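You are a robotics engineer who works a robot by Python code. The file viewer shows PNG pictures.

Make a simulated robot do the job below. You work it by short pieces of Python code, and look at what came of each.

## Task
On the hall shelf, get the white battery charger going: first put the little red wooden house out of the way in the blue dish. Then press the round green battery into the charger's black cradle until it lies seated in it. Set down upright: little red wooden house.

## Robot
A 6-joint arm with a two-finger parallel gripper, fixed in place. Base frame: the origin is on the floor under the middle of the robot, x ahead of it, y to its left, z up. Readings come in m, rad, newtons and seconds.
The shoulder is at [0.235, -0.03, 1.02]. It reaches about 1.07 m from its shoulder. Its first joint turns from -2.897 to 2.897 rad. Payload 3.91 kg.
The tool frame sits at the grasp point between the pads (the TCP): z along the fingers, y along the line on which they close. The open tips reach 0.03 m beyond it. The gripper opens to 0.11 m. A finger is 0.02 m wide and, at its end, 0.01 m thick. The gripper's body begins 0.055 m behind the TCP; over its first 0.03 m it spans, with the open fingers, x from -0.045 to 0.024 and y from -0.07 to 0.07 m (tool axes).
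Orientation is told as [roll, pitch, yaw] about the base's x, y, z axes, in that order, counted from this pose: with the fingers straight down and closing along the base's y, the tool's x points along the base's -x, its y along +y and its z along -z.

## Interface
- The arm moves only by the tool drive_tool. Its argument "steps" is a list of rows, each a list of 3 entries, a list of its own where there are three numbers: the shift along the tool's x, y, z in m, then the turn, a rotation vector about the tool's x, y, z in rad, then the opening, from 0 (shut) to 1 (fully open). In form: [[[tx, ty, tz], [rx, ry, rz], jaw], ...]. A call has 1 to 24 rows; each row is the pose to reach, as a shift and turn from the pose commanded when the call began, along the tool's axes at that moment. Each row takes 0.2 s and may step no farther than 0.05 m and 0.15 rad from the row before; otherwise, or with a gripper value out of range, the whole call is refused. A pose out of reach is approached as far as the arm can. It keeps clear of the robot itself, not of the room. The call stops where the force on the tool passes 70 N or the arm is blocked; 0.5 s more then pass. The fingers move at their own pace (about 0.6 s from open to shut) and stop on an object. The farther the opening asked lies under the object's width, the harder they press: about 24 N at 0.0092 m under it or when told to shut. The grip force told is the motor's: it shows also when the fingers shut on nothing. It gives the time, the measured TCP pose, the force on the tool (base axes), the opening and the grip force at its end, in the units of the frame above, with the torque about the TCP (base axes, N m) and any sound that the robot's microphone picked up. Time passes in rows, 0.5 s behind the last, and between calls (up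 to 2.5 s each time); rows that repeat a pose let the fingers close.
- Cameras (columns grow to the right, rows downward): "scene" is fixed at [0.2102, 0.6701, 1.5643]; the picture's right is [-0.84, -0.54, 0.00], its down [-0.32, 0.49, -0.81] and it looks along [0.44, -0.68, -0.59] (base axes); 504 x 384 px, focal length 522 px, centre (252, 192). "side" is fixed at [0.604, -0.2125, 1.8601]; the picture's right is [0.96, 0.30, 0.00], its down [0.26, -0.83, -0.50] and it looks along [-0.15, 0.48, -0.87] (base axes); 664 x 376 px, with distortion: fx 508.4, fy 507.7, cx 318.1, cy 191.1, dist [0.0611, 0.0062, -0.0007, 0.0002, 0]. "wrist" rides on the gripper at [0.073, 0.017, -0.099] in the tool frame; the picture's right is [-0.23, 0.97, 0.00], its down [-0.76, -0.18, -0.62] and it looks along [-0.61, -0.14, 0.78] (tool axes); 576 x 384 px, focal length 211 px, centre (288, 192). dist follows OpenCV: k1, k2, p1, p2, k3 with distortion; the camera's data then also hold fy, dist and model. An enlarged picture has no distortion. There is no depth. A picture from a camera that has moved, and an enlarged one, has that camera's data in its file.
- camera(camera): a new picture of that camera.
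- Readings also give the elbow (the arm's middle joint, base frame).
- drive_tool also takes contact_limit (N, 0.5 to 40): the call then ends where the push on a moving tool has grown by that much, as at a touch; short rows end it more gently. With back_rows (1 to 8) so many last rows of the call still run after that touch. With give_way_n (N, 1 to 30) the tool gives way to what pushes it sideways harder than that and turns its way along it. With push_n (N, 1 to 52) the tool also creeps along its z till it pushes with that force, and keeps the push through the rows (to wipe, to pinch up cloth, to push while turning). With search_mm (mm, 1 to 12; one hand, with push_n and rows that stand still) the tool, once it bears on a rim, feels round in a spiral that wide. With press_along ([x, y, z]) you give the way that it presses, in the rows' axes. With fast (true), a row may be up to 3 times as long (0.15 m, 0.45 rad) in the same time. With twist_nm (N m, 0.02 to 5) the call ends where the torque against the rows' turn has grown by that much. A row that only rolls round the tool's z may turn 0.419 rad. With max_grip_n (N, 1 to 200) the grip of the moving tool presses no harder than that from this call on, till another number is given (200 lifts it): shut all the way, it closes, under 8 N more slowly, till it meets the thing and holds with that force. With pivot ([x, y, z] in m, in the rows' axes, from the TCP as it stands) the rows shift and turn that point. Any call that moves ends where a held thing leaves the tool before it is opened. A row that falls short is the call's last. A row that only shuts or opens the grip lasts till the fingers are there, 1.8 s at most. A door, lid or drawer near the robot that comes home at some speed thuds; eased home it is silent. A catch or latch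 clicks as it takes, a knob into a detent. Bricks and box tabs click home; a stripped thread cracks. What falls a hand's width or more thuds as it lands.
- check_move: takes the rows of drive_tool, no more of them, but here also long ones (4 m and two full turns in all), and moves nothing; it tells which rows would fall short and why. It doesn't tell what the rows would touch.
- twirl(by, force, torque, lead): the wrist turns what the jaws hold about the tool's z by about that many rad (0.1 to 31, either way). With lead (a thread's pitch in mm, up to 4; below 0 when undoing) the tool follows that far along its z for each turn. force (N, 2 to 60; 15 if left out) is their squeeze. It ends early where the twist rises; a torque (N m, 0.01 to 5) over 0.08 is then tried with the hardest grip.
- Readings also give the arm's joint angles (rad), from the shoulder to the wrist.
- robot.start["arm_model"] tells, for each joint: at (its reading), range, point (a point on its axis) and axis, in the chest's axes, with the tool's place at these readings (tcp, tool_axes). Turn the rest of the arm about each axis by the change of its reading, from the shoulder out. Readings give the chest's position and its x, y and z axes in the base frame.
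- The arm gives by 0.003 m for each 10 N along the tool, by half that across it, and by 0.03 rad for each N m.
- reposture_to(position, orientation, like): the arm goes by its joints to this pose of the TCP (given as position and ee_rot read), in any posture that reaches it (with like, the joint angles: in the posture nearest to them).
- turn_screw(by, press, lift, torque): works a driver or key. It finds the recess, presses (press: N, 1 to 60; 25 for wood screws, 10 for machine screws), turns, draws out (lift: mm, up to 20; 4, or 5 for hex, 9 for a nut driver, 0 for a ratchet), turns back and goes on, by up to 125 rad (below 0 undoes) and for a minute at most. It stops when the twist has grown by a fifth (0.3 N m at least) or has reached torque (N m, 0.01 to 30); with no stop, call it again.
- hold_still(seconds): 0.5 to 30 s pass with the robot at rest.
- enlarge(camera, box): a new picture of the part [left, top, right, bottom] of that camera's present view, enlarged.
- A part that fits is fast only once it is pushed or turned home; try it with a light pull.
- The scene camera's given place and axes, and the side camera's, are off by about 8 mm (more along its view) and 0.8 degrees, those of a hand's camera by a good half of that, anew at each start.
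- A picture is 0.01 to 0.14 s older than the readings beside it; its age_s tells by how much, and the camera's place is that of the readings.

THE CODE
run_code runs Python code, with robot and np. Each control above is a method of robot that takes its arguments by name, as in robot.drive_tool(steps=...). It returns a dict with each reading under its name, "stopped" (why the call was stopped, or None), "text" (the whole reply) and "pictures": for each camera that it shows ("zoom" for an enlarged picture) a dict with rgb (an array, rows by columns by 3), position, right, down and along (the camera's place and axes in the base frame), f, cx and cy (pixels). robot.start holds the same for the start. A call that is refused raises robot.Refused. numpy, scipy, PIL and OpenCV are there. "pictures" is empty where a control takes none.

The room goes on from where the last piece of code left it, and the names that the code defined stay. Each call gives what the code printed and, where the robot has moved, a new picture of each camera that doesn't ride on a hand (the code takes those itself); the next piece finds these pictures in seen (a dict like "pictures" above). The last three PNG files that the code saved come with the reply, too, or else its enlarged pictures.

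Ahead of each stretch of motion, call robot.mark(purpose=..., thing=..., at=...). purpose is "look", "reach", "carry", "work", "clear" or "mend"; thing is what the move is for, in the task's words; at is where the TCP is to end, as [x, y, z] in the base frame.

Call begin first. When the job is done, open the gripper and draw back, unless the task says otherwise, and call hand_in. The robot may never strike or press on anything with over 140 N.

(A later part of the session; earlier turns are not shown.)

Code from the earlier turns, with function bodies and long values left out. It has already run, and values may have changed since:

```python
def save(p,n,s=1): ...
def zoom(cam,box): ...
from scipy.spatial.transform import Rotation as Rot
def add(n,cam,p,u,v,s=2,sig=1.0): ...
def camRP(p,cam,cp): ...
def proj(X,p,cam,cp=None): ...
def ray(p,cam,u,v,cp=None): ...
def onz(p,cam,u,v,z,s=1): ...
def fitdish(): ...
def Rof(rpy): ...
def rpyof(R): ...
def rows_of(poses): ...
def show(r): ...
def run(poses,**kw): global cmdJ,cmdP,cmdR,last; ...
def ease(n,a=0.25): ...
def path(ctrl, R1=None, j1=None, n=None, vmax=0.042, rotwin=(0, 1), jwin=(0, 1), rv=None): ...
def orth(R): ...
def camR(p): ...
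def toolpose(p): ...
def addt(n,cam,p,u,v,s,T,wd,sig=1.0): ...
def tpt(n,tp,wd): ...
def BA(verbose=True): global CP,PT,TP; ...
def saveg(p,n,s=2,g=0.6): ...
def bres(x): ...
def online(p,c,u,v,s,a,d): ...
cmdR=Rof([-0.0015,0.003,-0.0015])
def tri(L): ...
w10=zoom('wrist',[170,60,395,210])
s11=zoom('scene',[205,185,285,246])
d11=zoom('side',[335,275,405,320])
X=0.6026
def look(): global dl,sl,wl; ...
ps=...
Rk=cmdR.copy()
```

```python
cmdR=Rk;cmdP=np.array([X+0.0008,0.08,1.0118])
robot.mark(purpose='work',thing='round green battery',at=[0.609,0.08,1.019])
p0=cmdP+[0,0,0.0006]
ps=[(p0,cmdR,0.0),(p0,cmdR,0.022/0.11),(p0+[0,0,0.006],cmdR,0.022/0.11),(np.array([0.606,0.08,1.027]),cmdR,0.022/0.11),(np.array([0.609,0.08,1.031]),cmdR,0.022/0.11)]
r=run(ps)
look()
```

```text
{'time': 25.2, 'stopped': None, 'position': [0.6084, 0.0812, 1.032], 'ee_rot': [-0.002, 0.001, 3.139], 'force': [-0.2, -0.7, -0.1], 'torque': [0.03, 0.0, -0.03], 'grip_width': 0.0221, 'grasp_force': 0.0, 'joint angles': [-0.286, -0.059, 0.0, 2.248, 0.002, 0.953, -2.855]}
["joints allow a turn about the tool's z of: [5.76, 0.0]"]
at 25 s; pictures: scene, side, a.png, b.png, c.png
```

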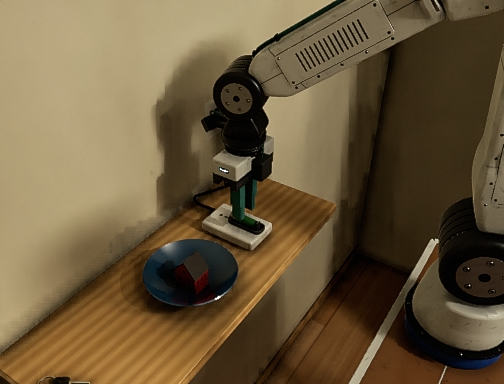

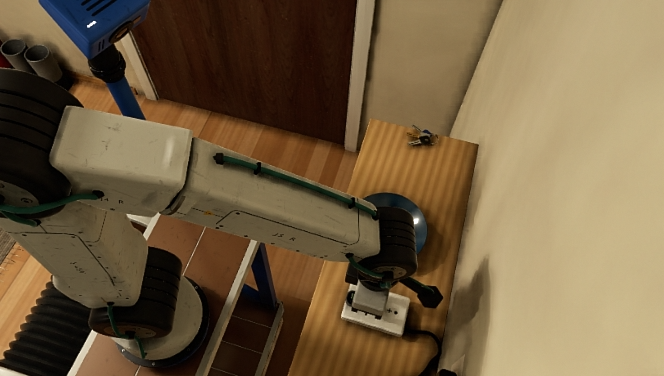

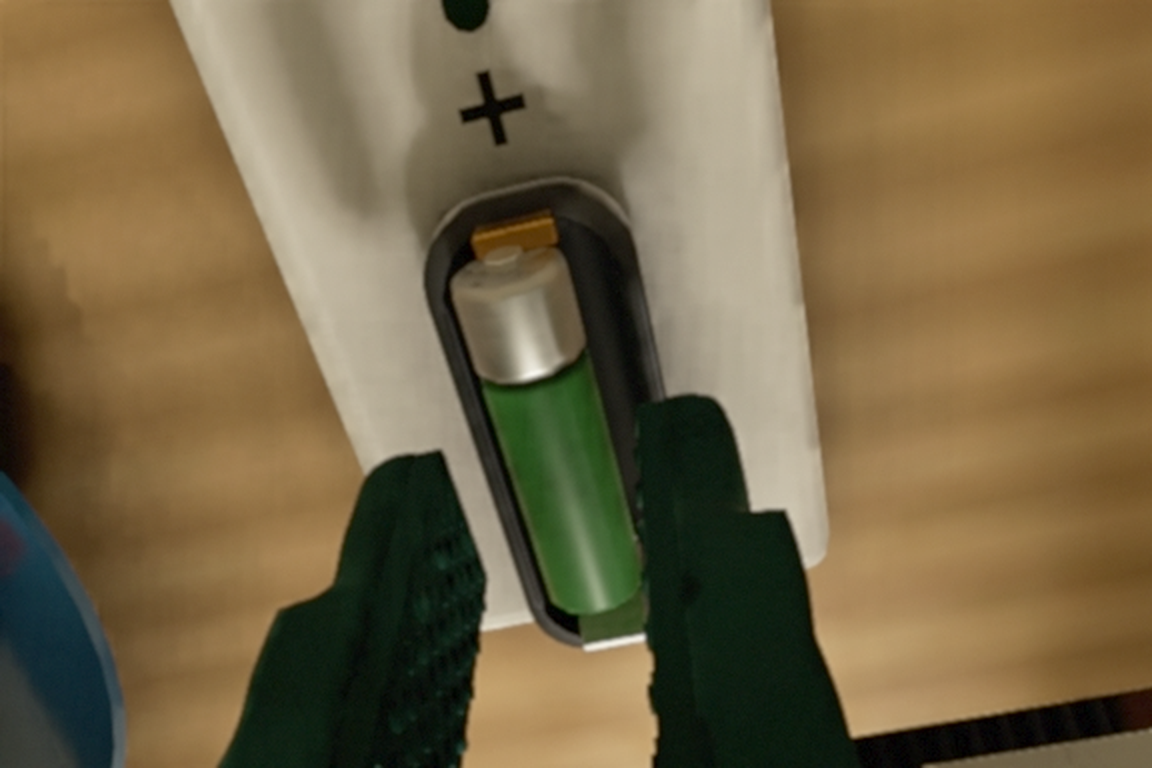

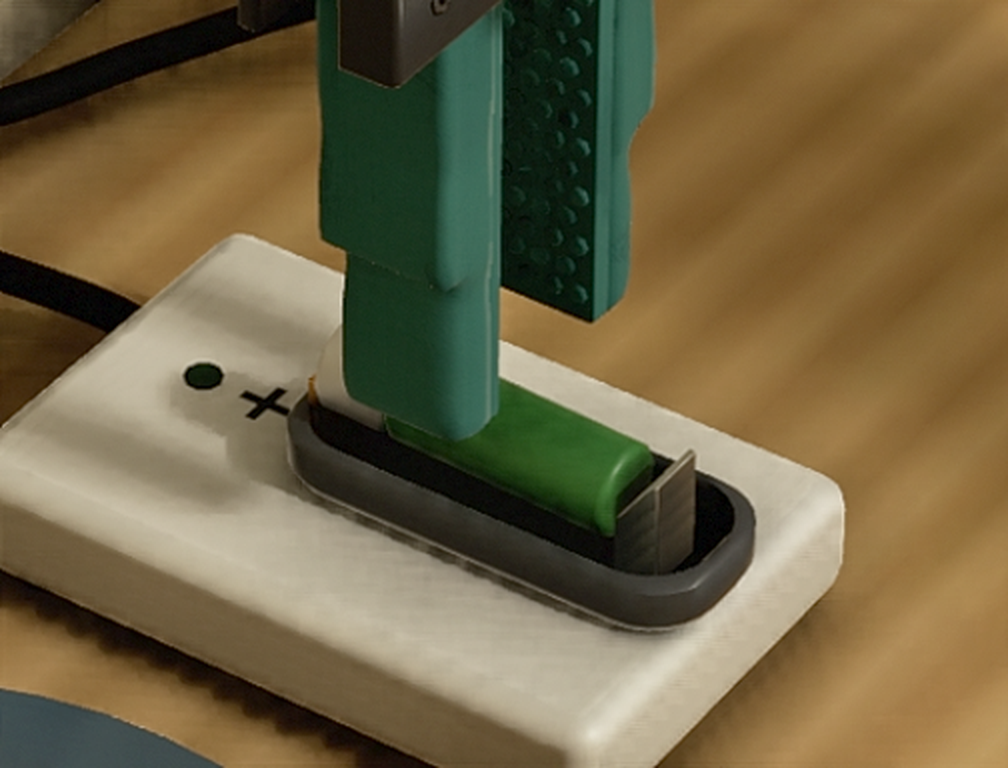

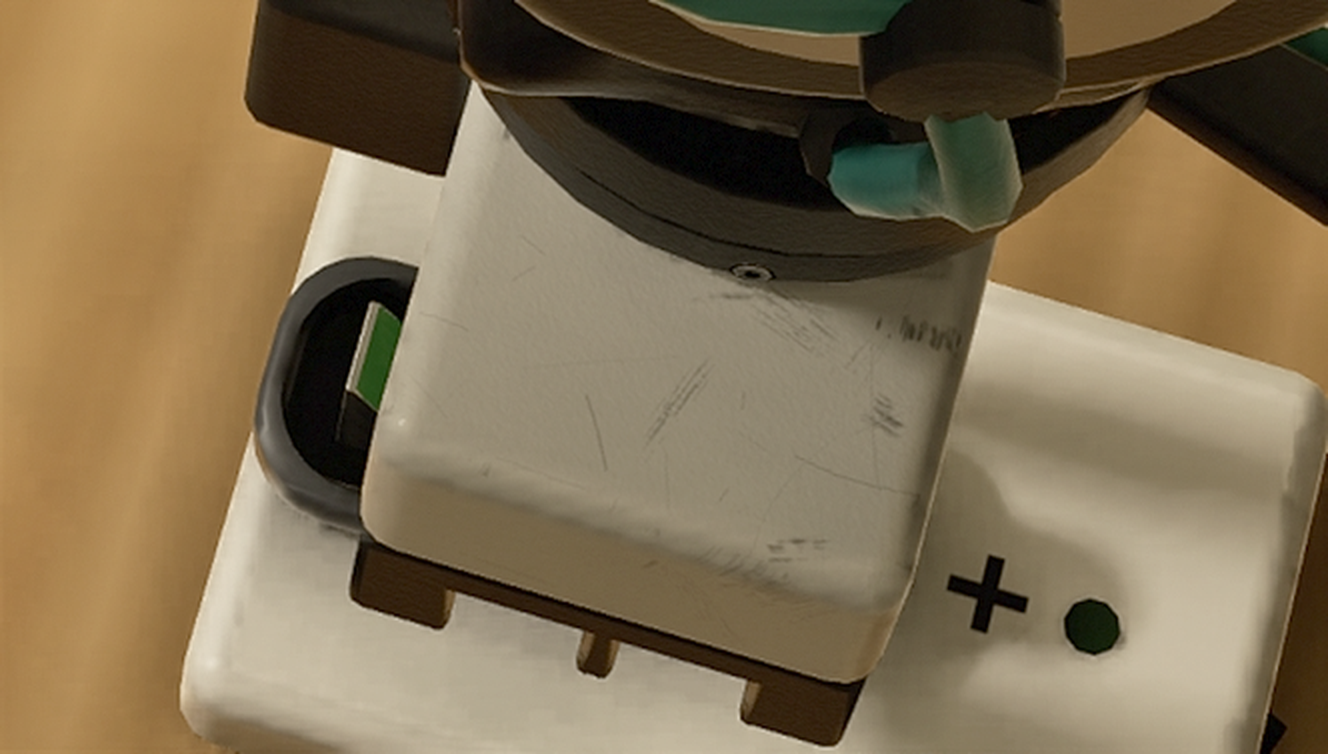

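```python
w12=zoom('wrist',[235,85,310,145]);saveg(w12,'a.png',2,.7)
s12=zoom('scene',[222,203,270,240]);saveg(s12,'b.png',2,.6)
print('cont',onz(wl,'wrist',515,238,0.9855,2))
for z in (0.983,0.986,0.989): print(z,'nub',onz(wl,'wrist',504,255,z,2),'minus',onz(sl,'scene',629,489,z,2))
print('leaf',onz(dl,'side',372,302,0.9932,2),PT['L1'],'plus',onz(dl,'side',987,594,0.9739,2),onz(d11,'side',993,595,0.9739,2))
```

```text
cont [0.6357 0.0787 0.9855]
0.983 nub [0.6334 0.0809 0.983 ] minus [0.5874 0.077  0.983 ]
0.986 nub [0.6343 0.0804 0.986 ] minus [0.5854 0.0801 0.986 ]
0.989 nub [0.6351 0.08   0.989 ] minus [0.5834 0.0832 0.989 ]
leaf [0.5781 0.0849 0.9932] [0.5787 0.0846 0.9932] plus [0.6473 0.0802 0.9739] [0.6479 0.0803 0.9739]
at 25 s; pictures: a.png, b.png
```

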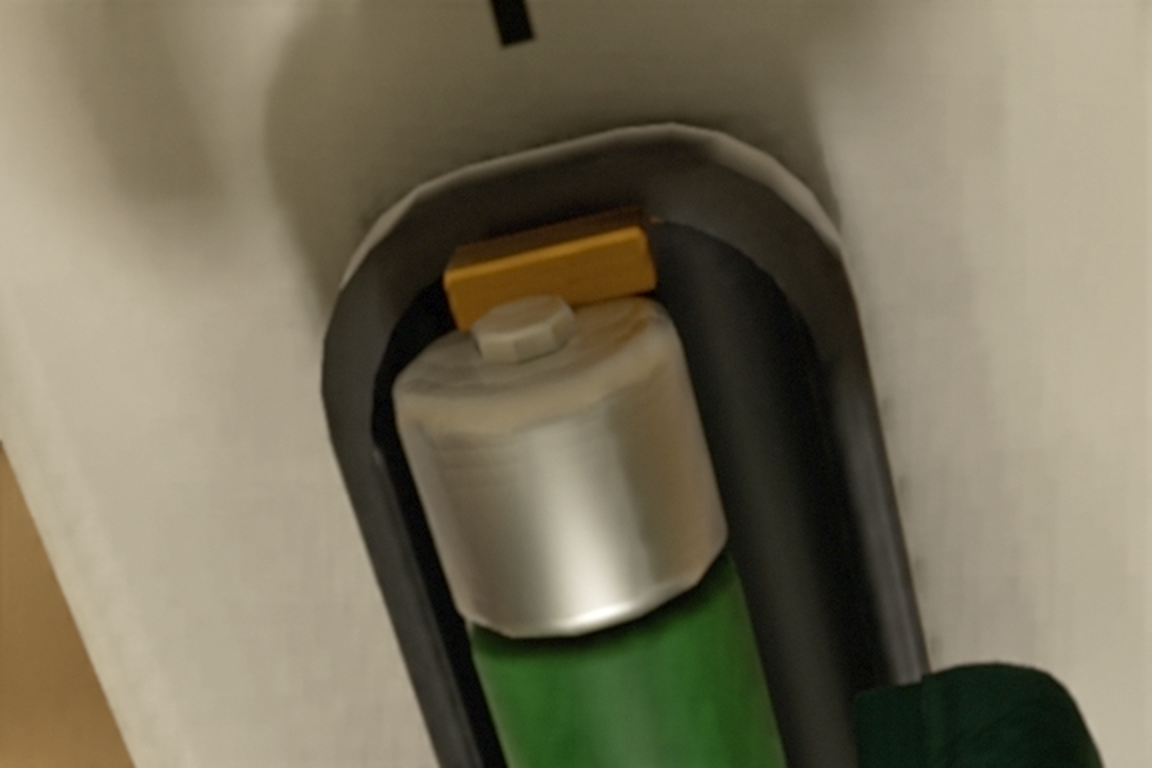

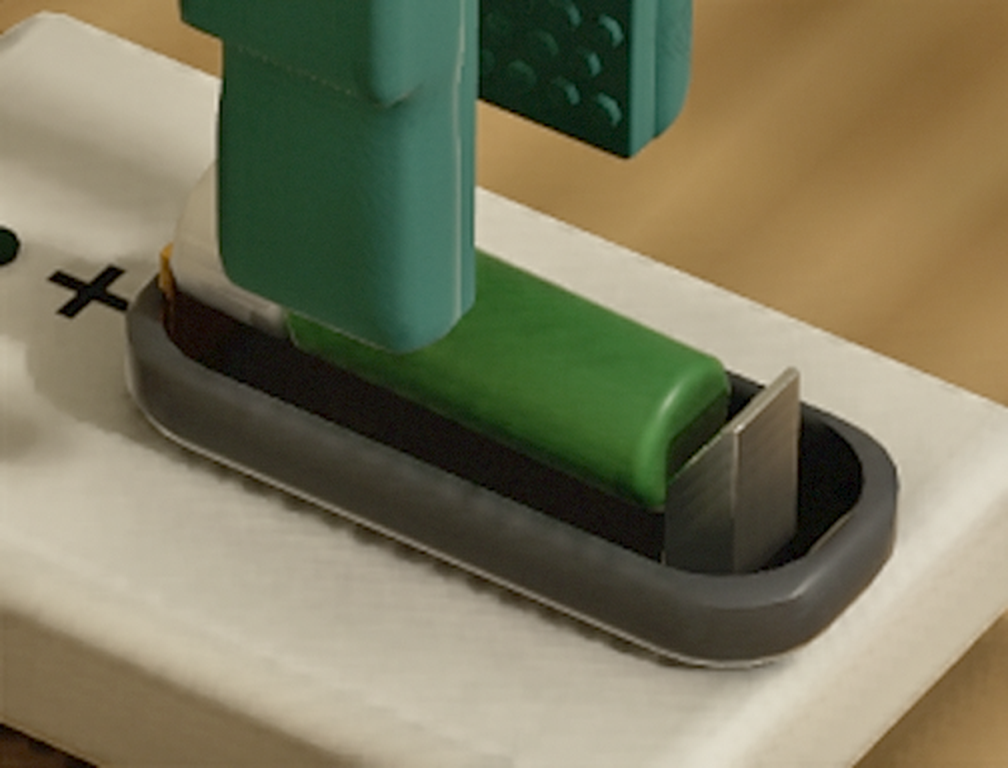

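```python
robot.mark(purpose='work',thing='round green battery',at=[0.613,0.08,1.019])
pa=np.array([0.616,0.08,1.029])
r=run([(np.array([0.613,0.08,1.031]),cmdR,0.0),(pa,cmdR,0.0)])
ps=[(np.array([x,0.08,z]),cmdR,0.0) for x,z in [(0.616,1.026),(0.616,1.0245),(0.6155,1.0235),(0.6147,1.0228),(0.6139,1.0222),(0.6131,1.0216),(0.6126,1.0208),(0.6124,1.020),(0.6124,1.019),(0.6124,1.018)]]
r=run(ps,contact_limit=12)
look()
w12=zoom('wrist',[225,85,320,160]);saveg(w12,'c.png',2,.7)
```

```text
{'time': 26.0, 'stopped': None, 'position': [0.617, 0.0811, 1.0305], 'ee_rot': [-0.002, 0.001, 3.139], 'force': [0.7, 0.8, -1.1], 'torque': [0.0, 0.03, -0.01], 'grip_width': 0.0, 'grasp_force': 18.5, 'joint angles': [-0.281, -0.042, 0.0, 2.234, 0.002, 0.949, -2.861]}
["joints allow a turn about the tool's z of: [5.76, 0.0]"]
{'time': 28.7, 'stopped': "stopped in row 10: the force on the tool changed by as much as was asked; the commanded pose now lies on the row's line, as far along as the tool got", 'position': [0.6139, 0.081, 1.0241], 'ee_rot': [-0.001, 0.01, 3.139], 'force': [0.8, -0.1, 0.6], 'torque': [0.01, -0.03, 0.02], 'grip_width': 0.0, 'grasp_force': 18.7, 'joint angles': [-0.284, -0.045, 0.0, 2.251, 0.0, 0.927, -2.855]}
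["joints allow a turn about the tool's z of: [5.76, 0.0]", "stopped in row 10: the force on the tool changed by as much as was asked; the commanded pose now lies on the row's line, as far along as the tool got"]
at 29 s; pictures: scene, side, a.png, b.png, c.png
```

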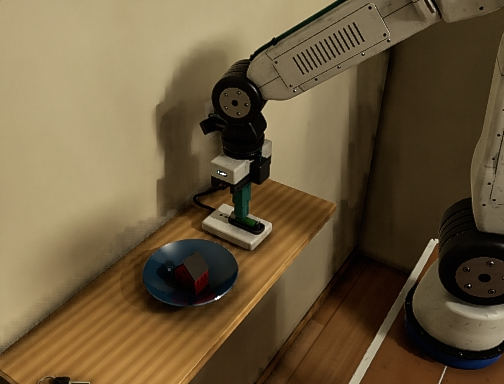

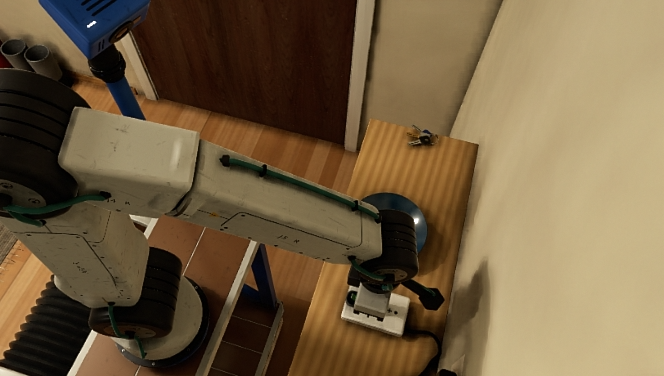

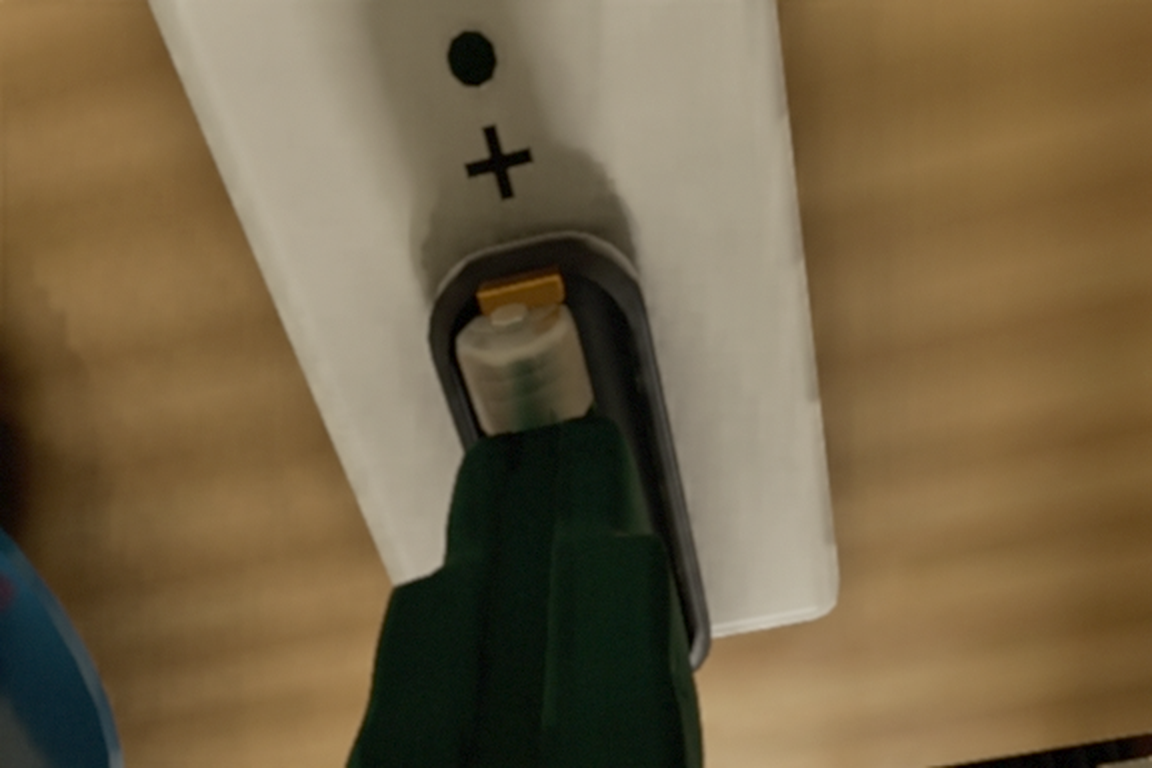

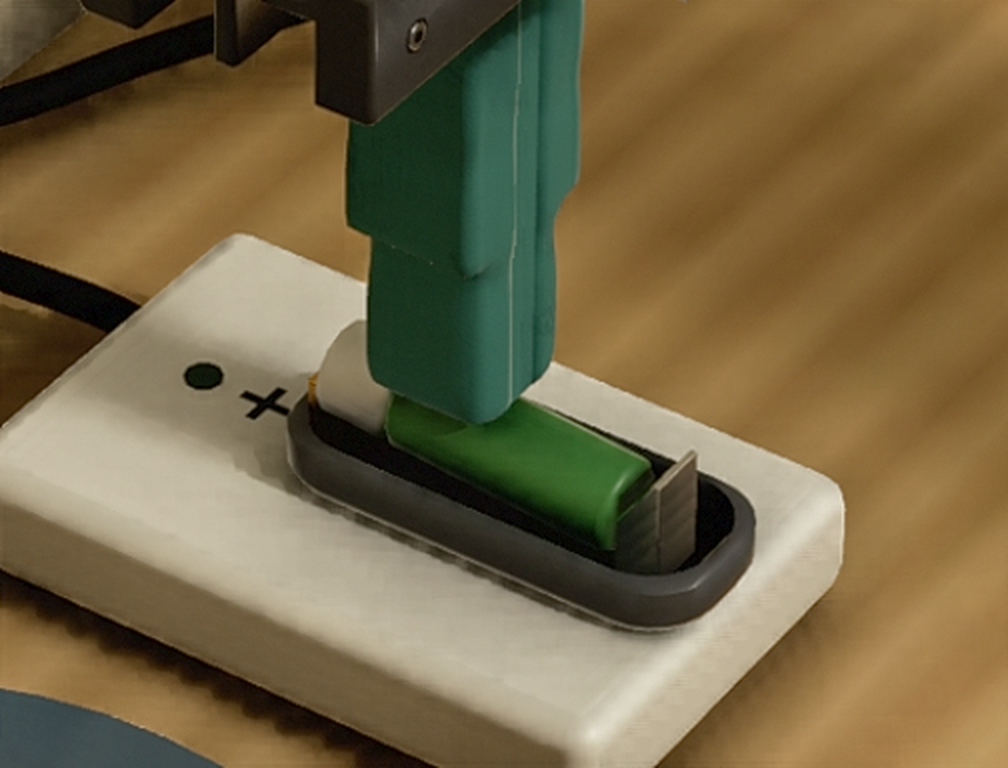

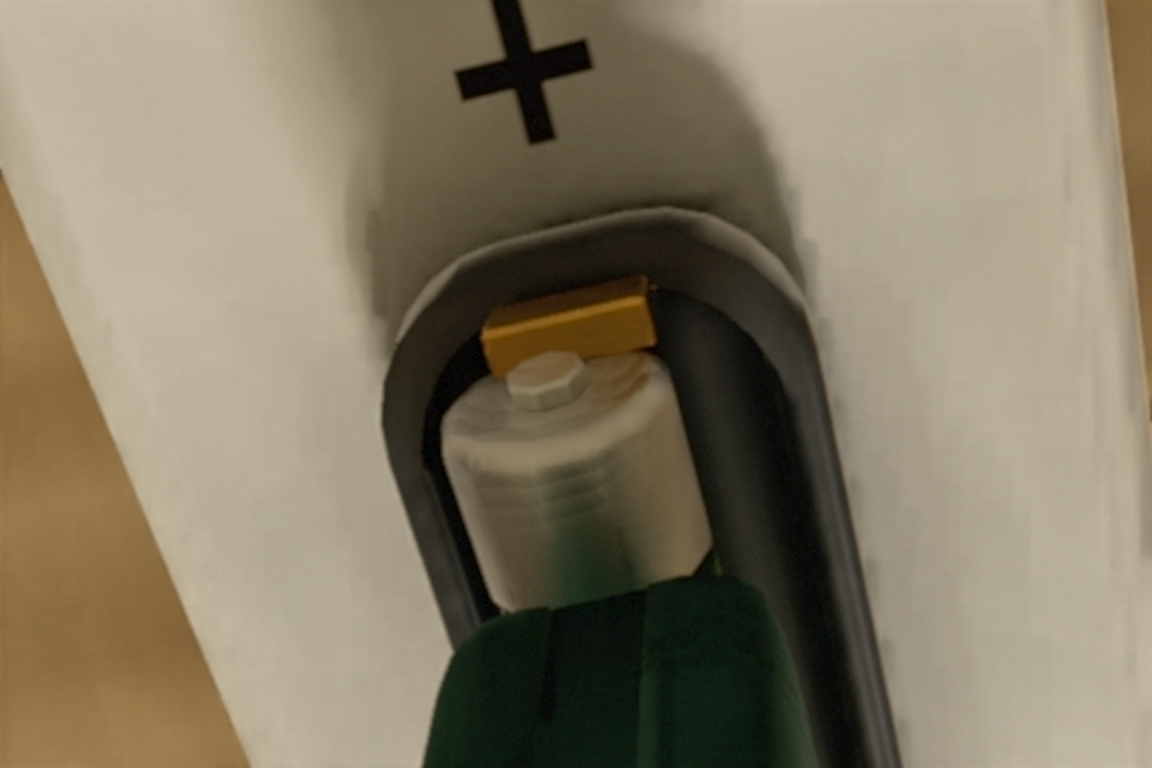

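```python
cmdR=Rk;cmdP=np.array([0.6128,0.08,1.0235])
robot.mark(purpose='work',thing='round green battery',at=[0.6095,0.08,1.019])
ps=[(cmdP+[-dx,0,0],cmdR,0.0) for dx in [0,0.0005,0.001,0.0015,0.002,0.0025,0.003,0.0033,0.0033,0.0033]]
r=run(ps,push_n=5)
look()
w12=zoom('wrist',[225,75,320,150]);saveg(w12,'c.png',2,.7)
```

```text
{'time': 30.8, 'stopped': None, 'position': [0.6105, 0.081, 1.0245], 'ee_rot': [0.001, 0.006, 3.141], 'force': [1.7, 0.3, 4.6], 'torque': [0.0, -0.09, 0.01], 'grip_width': 0.0, 'grasp_force': 18.1, 'joint angles': [-0.288, -0.049, 0.0, 2.257, -0.003, 0.929, -2.85]}
['mean force: [0.58, -0.23, 4.73]', "joints allow a turn about the tool's z of: [5.76, 0.0]"]
at 31 s; pictures: scene, side, a.png, b.png, c.png
```

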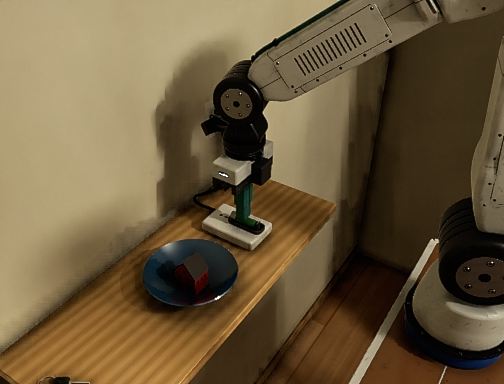

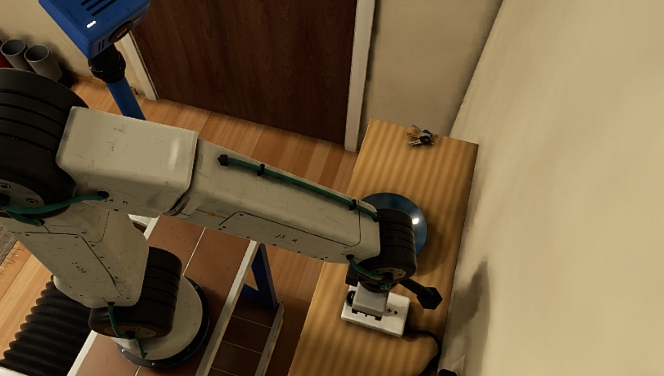

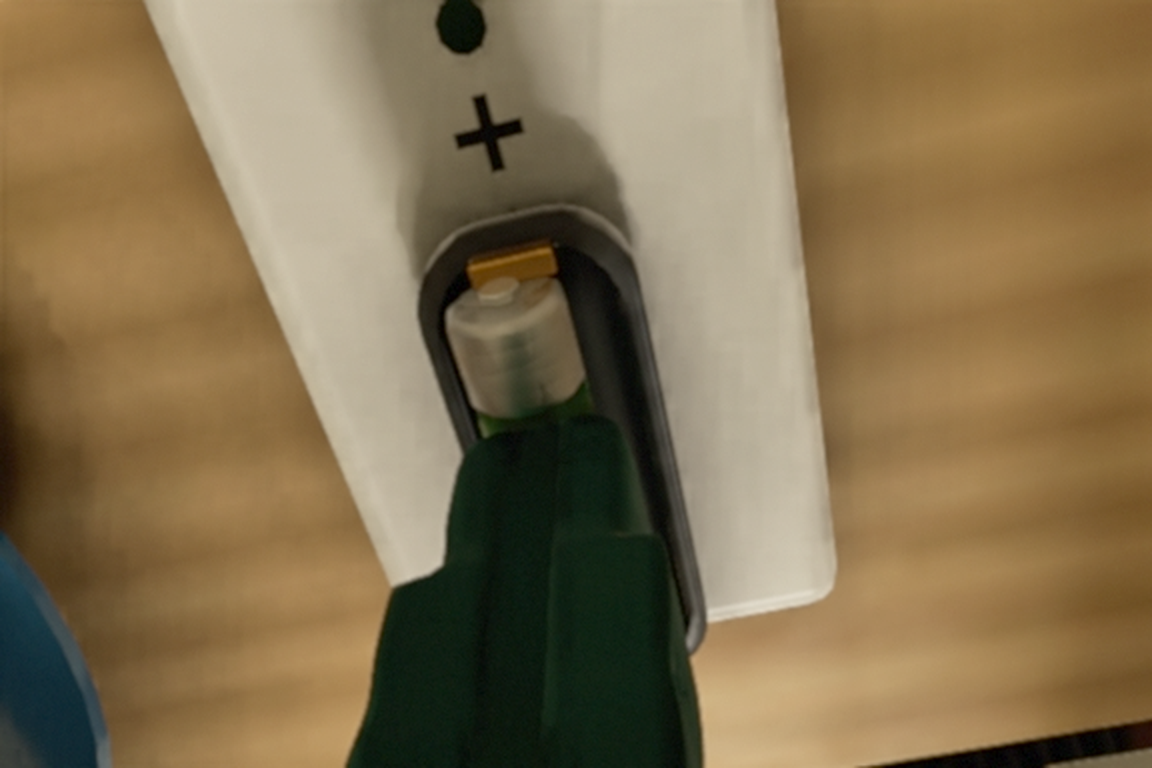

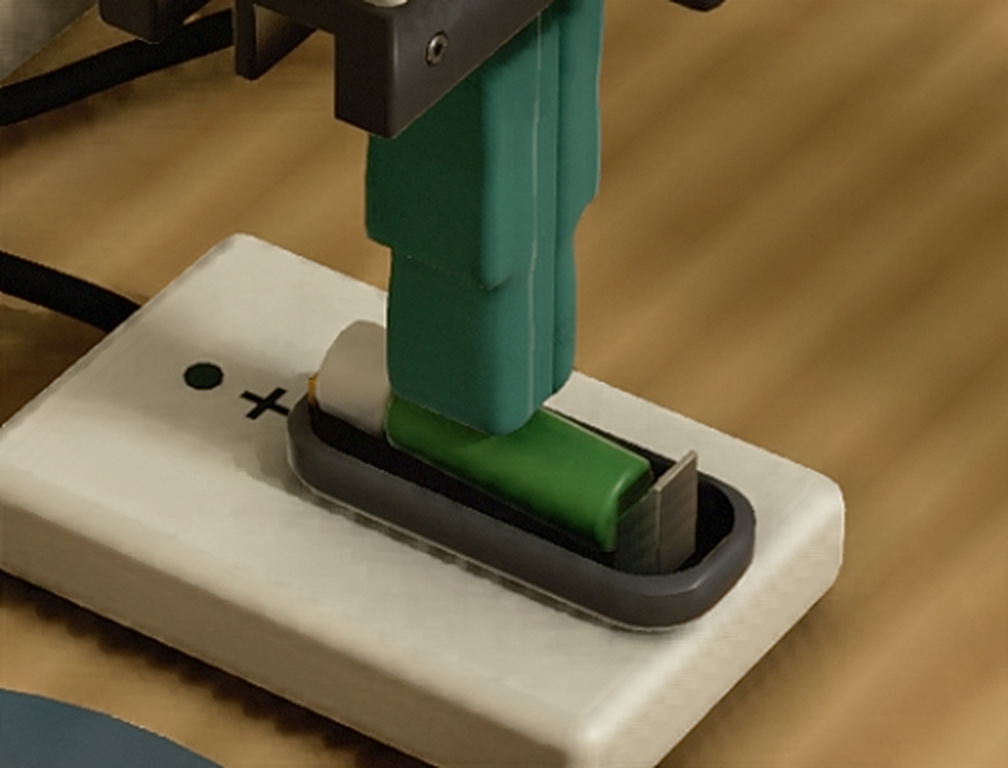

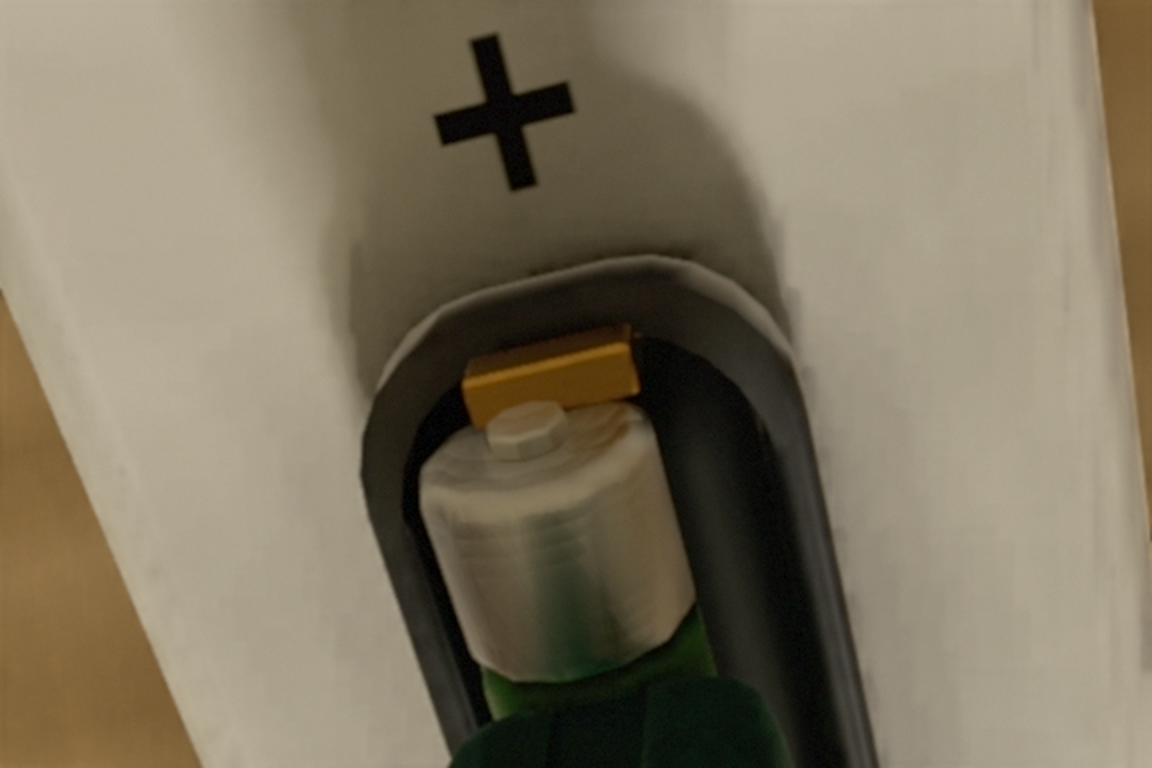

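```python
s13=zoom('scene',[222,203,270,240]);saveg(s13,'b.png',2,.6)
def ony(p,c,u,v,y,s=2):
    P,d=ray(p,c,u/s,v/s); return P+d*(y-P[1])/d[1]
def axis_from_sil(p,c,u,v,y,sgn,rad=0.007):
    P,e=ray(p,c,u/2,v/2);n=np.cross([1,0,0.08],e);n/=np.linalg.norm(n);n*=np.sign(n[2])
    P2=P-sgn*rad*n; return P2+e*(y-P2[1])/e[1]
print('now top',[axis_from_sil(sl,'scene',u,v,0.0803,1) for u,v in [(380,322),(560,415),(640,457)]])
print('now bottom',[axis_from_sil(sl,'scene',u,v,0.0803,-1) for u,v in [(325,408),(392,444),(600,549)]])
print('hover top',[axis_from_sil(s11,'scene',u,v,0.0803,1) for u,v in [(575,283),(672,323)]])
print('hover bottom',[axis_from_sil(s11,'scene',u,v,0.0803,-1) for u,v in [(355,299),(570,389),(635,416)]])
print('tip now',ony(sl,'scene',533,416,0.0803+0.0005),'tip hover',ony(s11,'scene',564,402,0.0803+0.0075))
```

```text
now top [array([0.6313, 0.0803, 0.9875]), array([0.6005, 0.0803, 0.9844]), array([0.5871, 0.0803, 0.983 ])]
now bottom [array([0.6331, 0.0803, 0.987 ]), array([0.6215, 0.0803, 0.9857]), array([0.5863, 0.0803, 0.983 ])]
hover top [array([0.5983, 0.0803, 1.0087]), array([0.5824, 0.0803, 1.0087])]
hover bottom [array([0.6278, 0.0803, 1.0089]), array([0.5917, 0.0803, 1.009 ]), array([0.581 , 0.0803, 1.0091])]
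tip now [0.6011 0.0808 0.9924] tip hover [0.5914 0.0878 1.0038]
at 31 s; pictures: b.png
```

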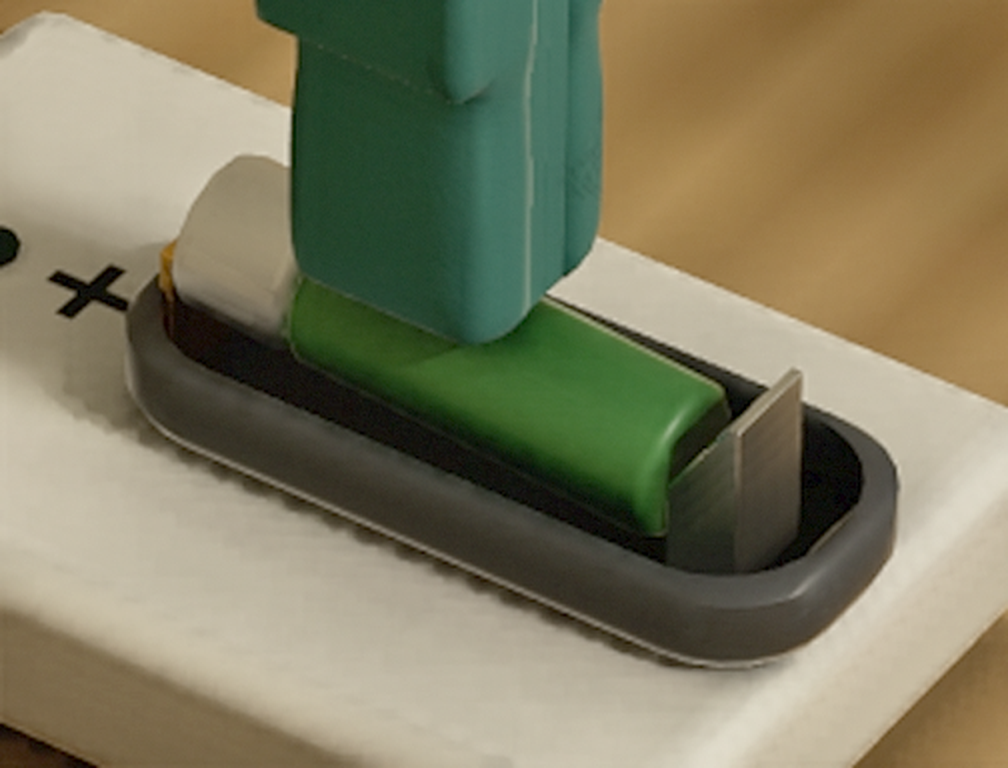

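```python
cmdR=Rk;cmdP=np.array([0.6098,0.08,1.0215])
def tippose(x,z,th):
    R=Rot.from_rotvec([0,-th,0]).as_matrix()@Rk
    return np.array([x,0.08,z])-R[:,2]*0.0298,R
Pg,Rg=tippose(0.617,0.9848,0.093)
robot.mark(purpose='mend',thing='round green battery',at=Pg.tolist())
j=0.025/0.11
ps=[(*tippose(0.611,0.997,0.02),0.0),(*tippose(0.614,0.998,0.06),j),(*tippose(0.616,0.998,0.085),j),(*tippose(0.616,0.997,0.093),j)]
r=run(ps)
if r['grip_width']>0.022:
    r=run([(*tippose(0.6165,0.991,0.093),j),(*tippose(0.617,0.987,0.093),j),(Pg,Rg,j)],contact_limit=4)
look()
```

```text
{'time': 31.9, 'stopped': None, 'position': [0.6127, 0.0802, 1.0282], 'ee_rot': [-0.002, 0.094, 3.141], 'force': [-0.2, 0.4, 0.2], 'torque': [-0.02, 0.03, 0.02], 'grip_width': 0.0249, 'grasp_force': 0.1, 'joint angles': [-0.298, -0.087, 0.0, 2.29, -0.035, 0.85, -2.82]}
["joints allow a turn about the tool's z of: [5.76, -0.175]"]
{'time': 32.9, 'stopped': None, 'position': [0.6151, 0.081, 1.0158], 'ee_rot': [-0.002, 0.094, 3.143], 'force': [0.5, 0.7, -1.0], 'torque': [0.0, 0.01, -0.03], 'grip_width': 0.0249, 'grasp_force': 0.1, 'joint angles': [-0.298, -0.066, 0.0, 2.3, -0.037, 0.819, -2.819]}
["joints allow a turn about the tool's z of: [5.76, -0.175]"]
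at 33 s; pictures: scene, side, a.png, b.png, c.png
```

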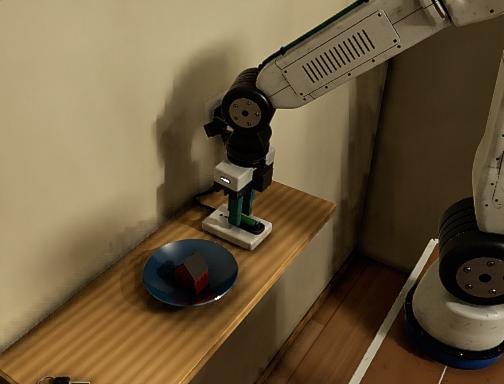

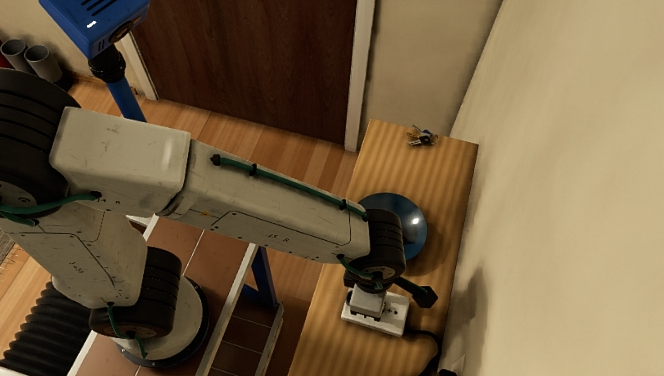

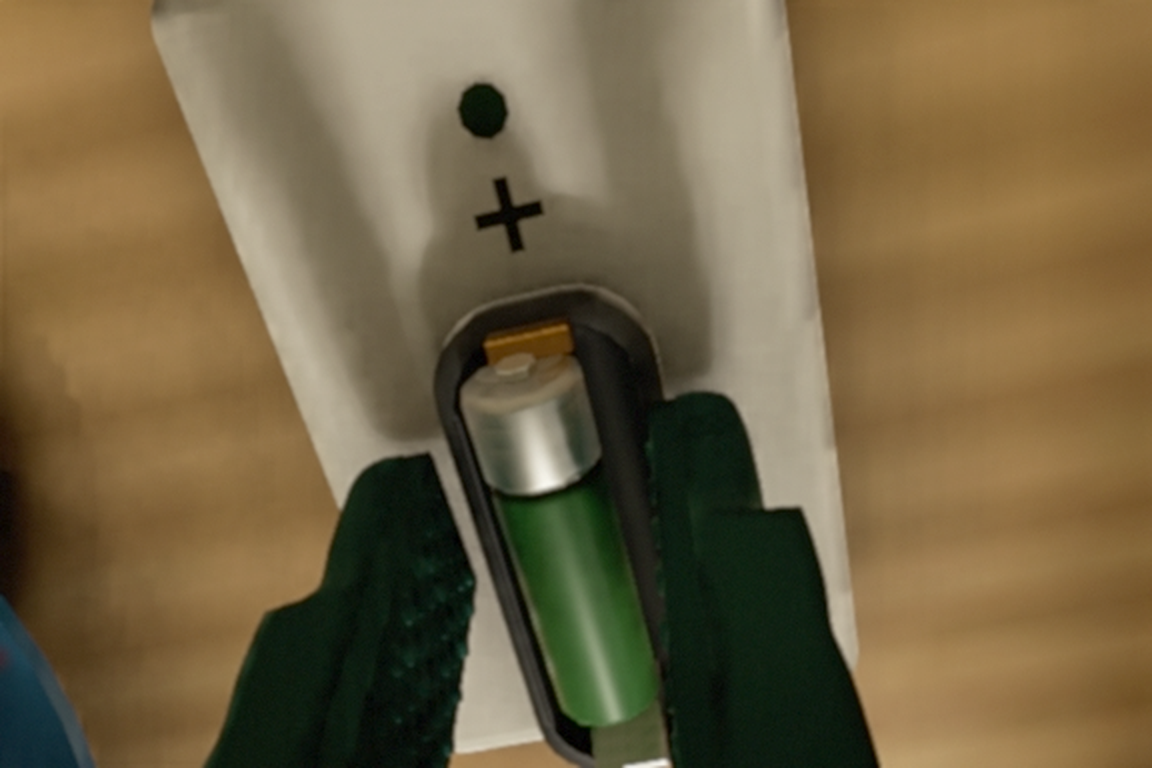

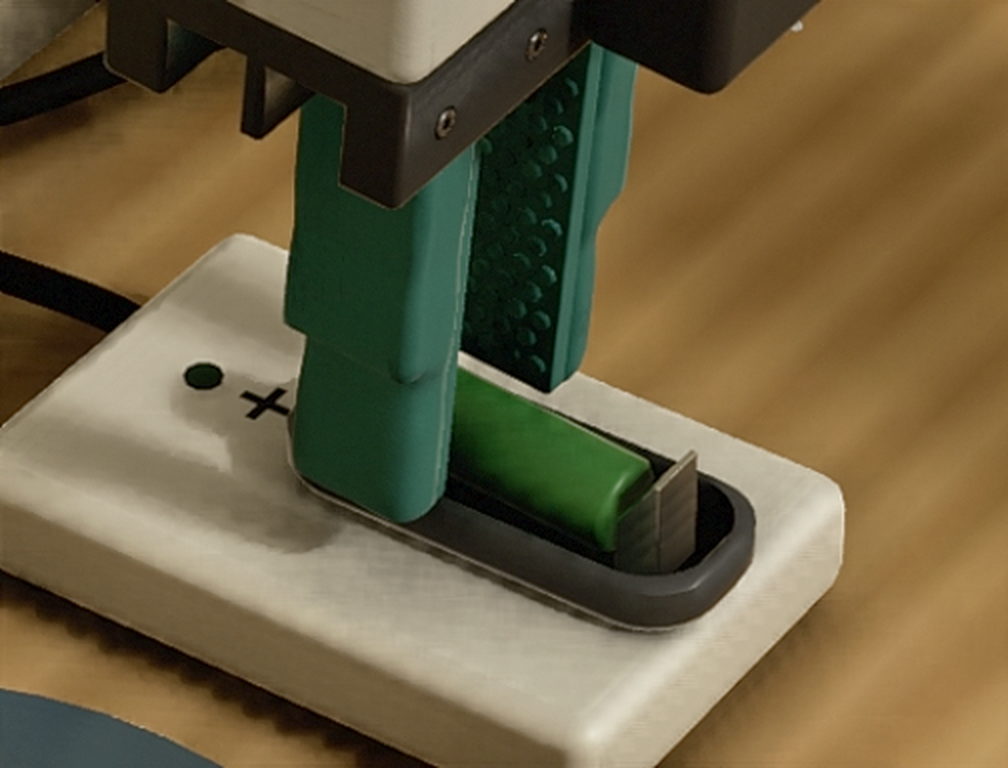

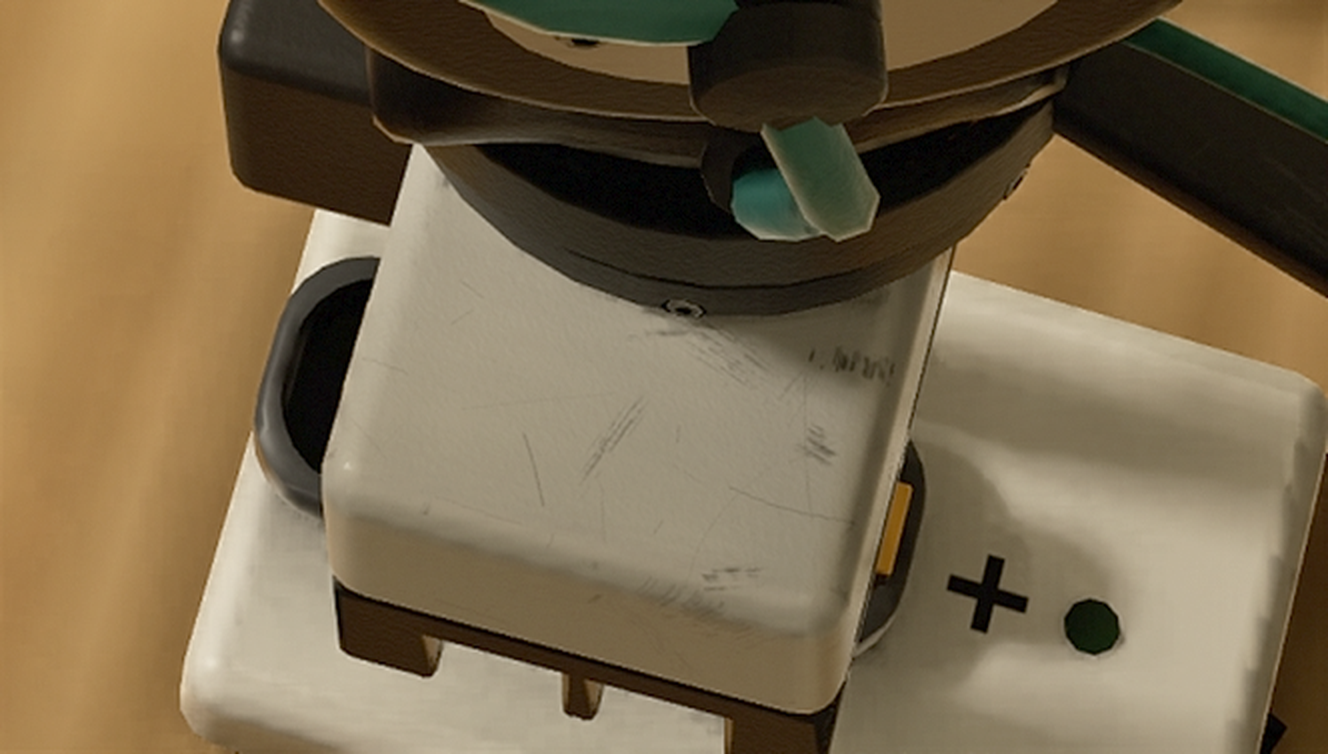

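```python
a=ony(sl,'scene',445,492,0.0803+0.0135);b=ony(sl,'scene',550,393,0.0803-0.0135);print(a,b)
print('expected -x edge',cmdP+cmdR@np.array([-0.0096,0,0.0298]))
```

```text
[0.607  0.0938 0.9847] [0.6075 0.0668 0.9844]
expected -x edge [0.6074 0.08   0.9839]
at 33 s; pictures: none, as the robot has not moved
```

```python
cmdP=cmdP+[0,0,0.0006]
r=run([(*tippose(0.617,0.9841,0.093),0.02/0.11),(*tippose(0.617,0.9841,0.093),0.0)],max_grip_n=16)
if 0.0115<r['grip_width']<0.0150:
    robot.mark(purpose='work',thing='round green battery',at=tippose(0.6148,0.9812,0)[0].tolist())
    ps=[(*tippose(x,z,t),0.0) for x,z,t in [(0.616,0.9842,0.093),(0.6148,0.9842,0.093),(0.6146,0.9836,0.07),(0.6146,0.9828,0.045),(0.6147,0.982,0.02),(0.6148,0.9813,0.0),(0.615,0.9806,0.0)]]
    r=run(ps,contact_limit=10)
look()
w12=zoom('wrist',[225,75,330,160]);saveg(w12,'c.png',2,.7)
```

```text
{'time': 33.9, 'stopped': None, 'position': [0.6144, 0.0795, 1.013], 'ee_rot': [0.0, 0.093, 3.142], 'force': [-0.6, -0.3, 0.2], 'torque': [0.01, -0.06, 0.03], 'grip_width': 0.0135, 'grasp_force': 14.6, 'joint angles': [-0.298, -0.066, 0.0, 2.304, -0.037, 0.815, -2.819]}
["joints allow a turn about the tool's z of: [5.76, -0.175]"]
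{'time': 35.5, 'stopped': None, 'position': [0.6148, 0.0808, 1.0117], 'ee_rot': [-0.005, 0.002, 3.139], 'force': [-0.5, -0.2, 1.5], 'torque': [-0.03, 0.01, -0.01], 'grip_width': 0.0134, 'grasp_force': 15.0, 'joint angles': [-0.281, -0.023, 0.0, 2.26, 0.007, 0.899, -2.864]}
["joints allow a turn about the tool's z of: [5.76, 0.0]"]
at 36 s; pictures: scene, side, a.png, b.png, c.png
```

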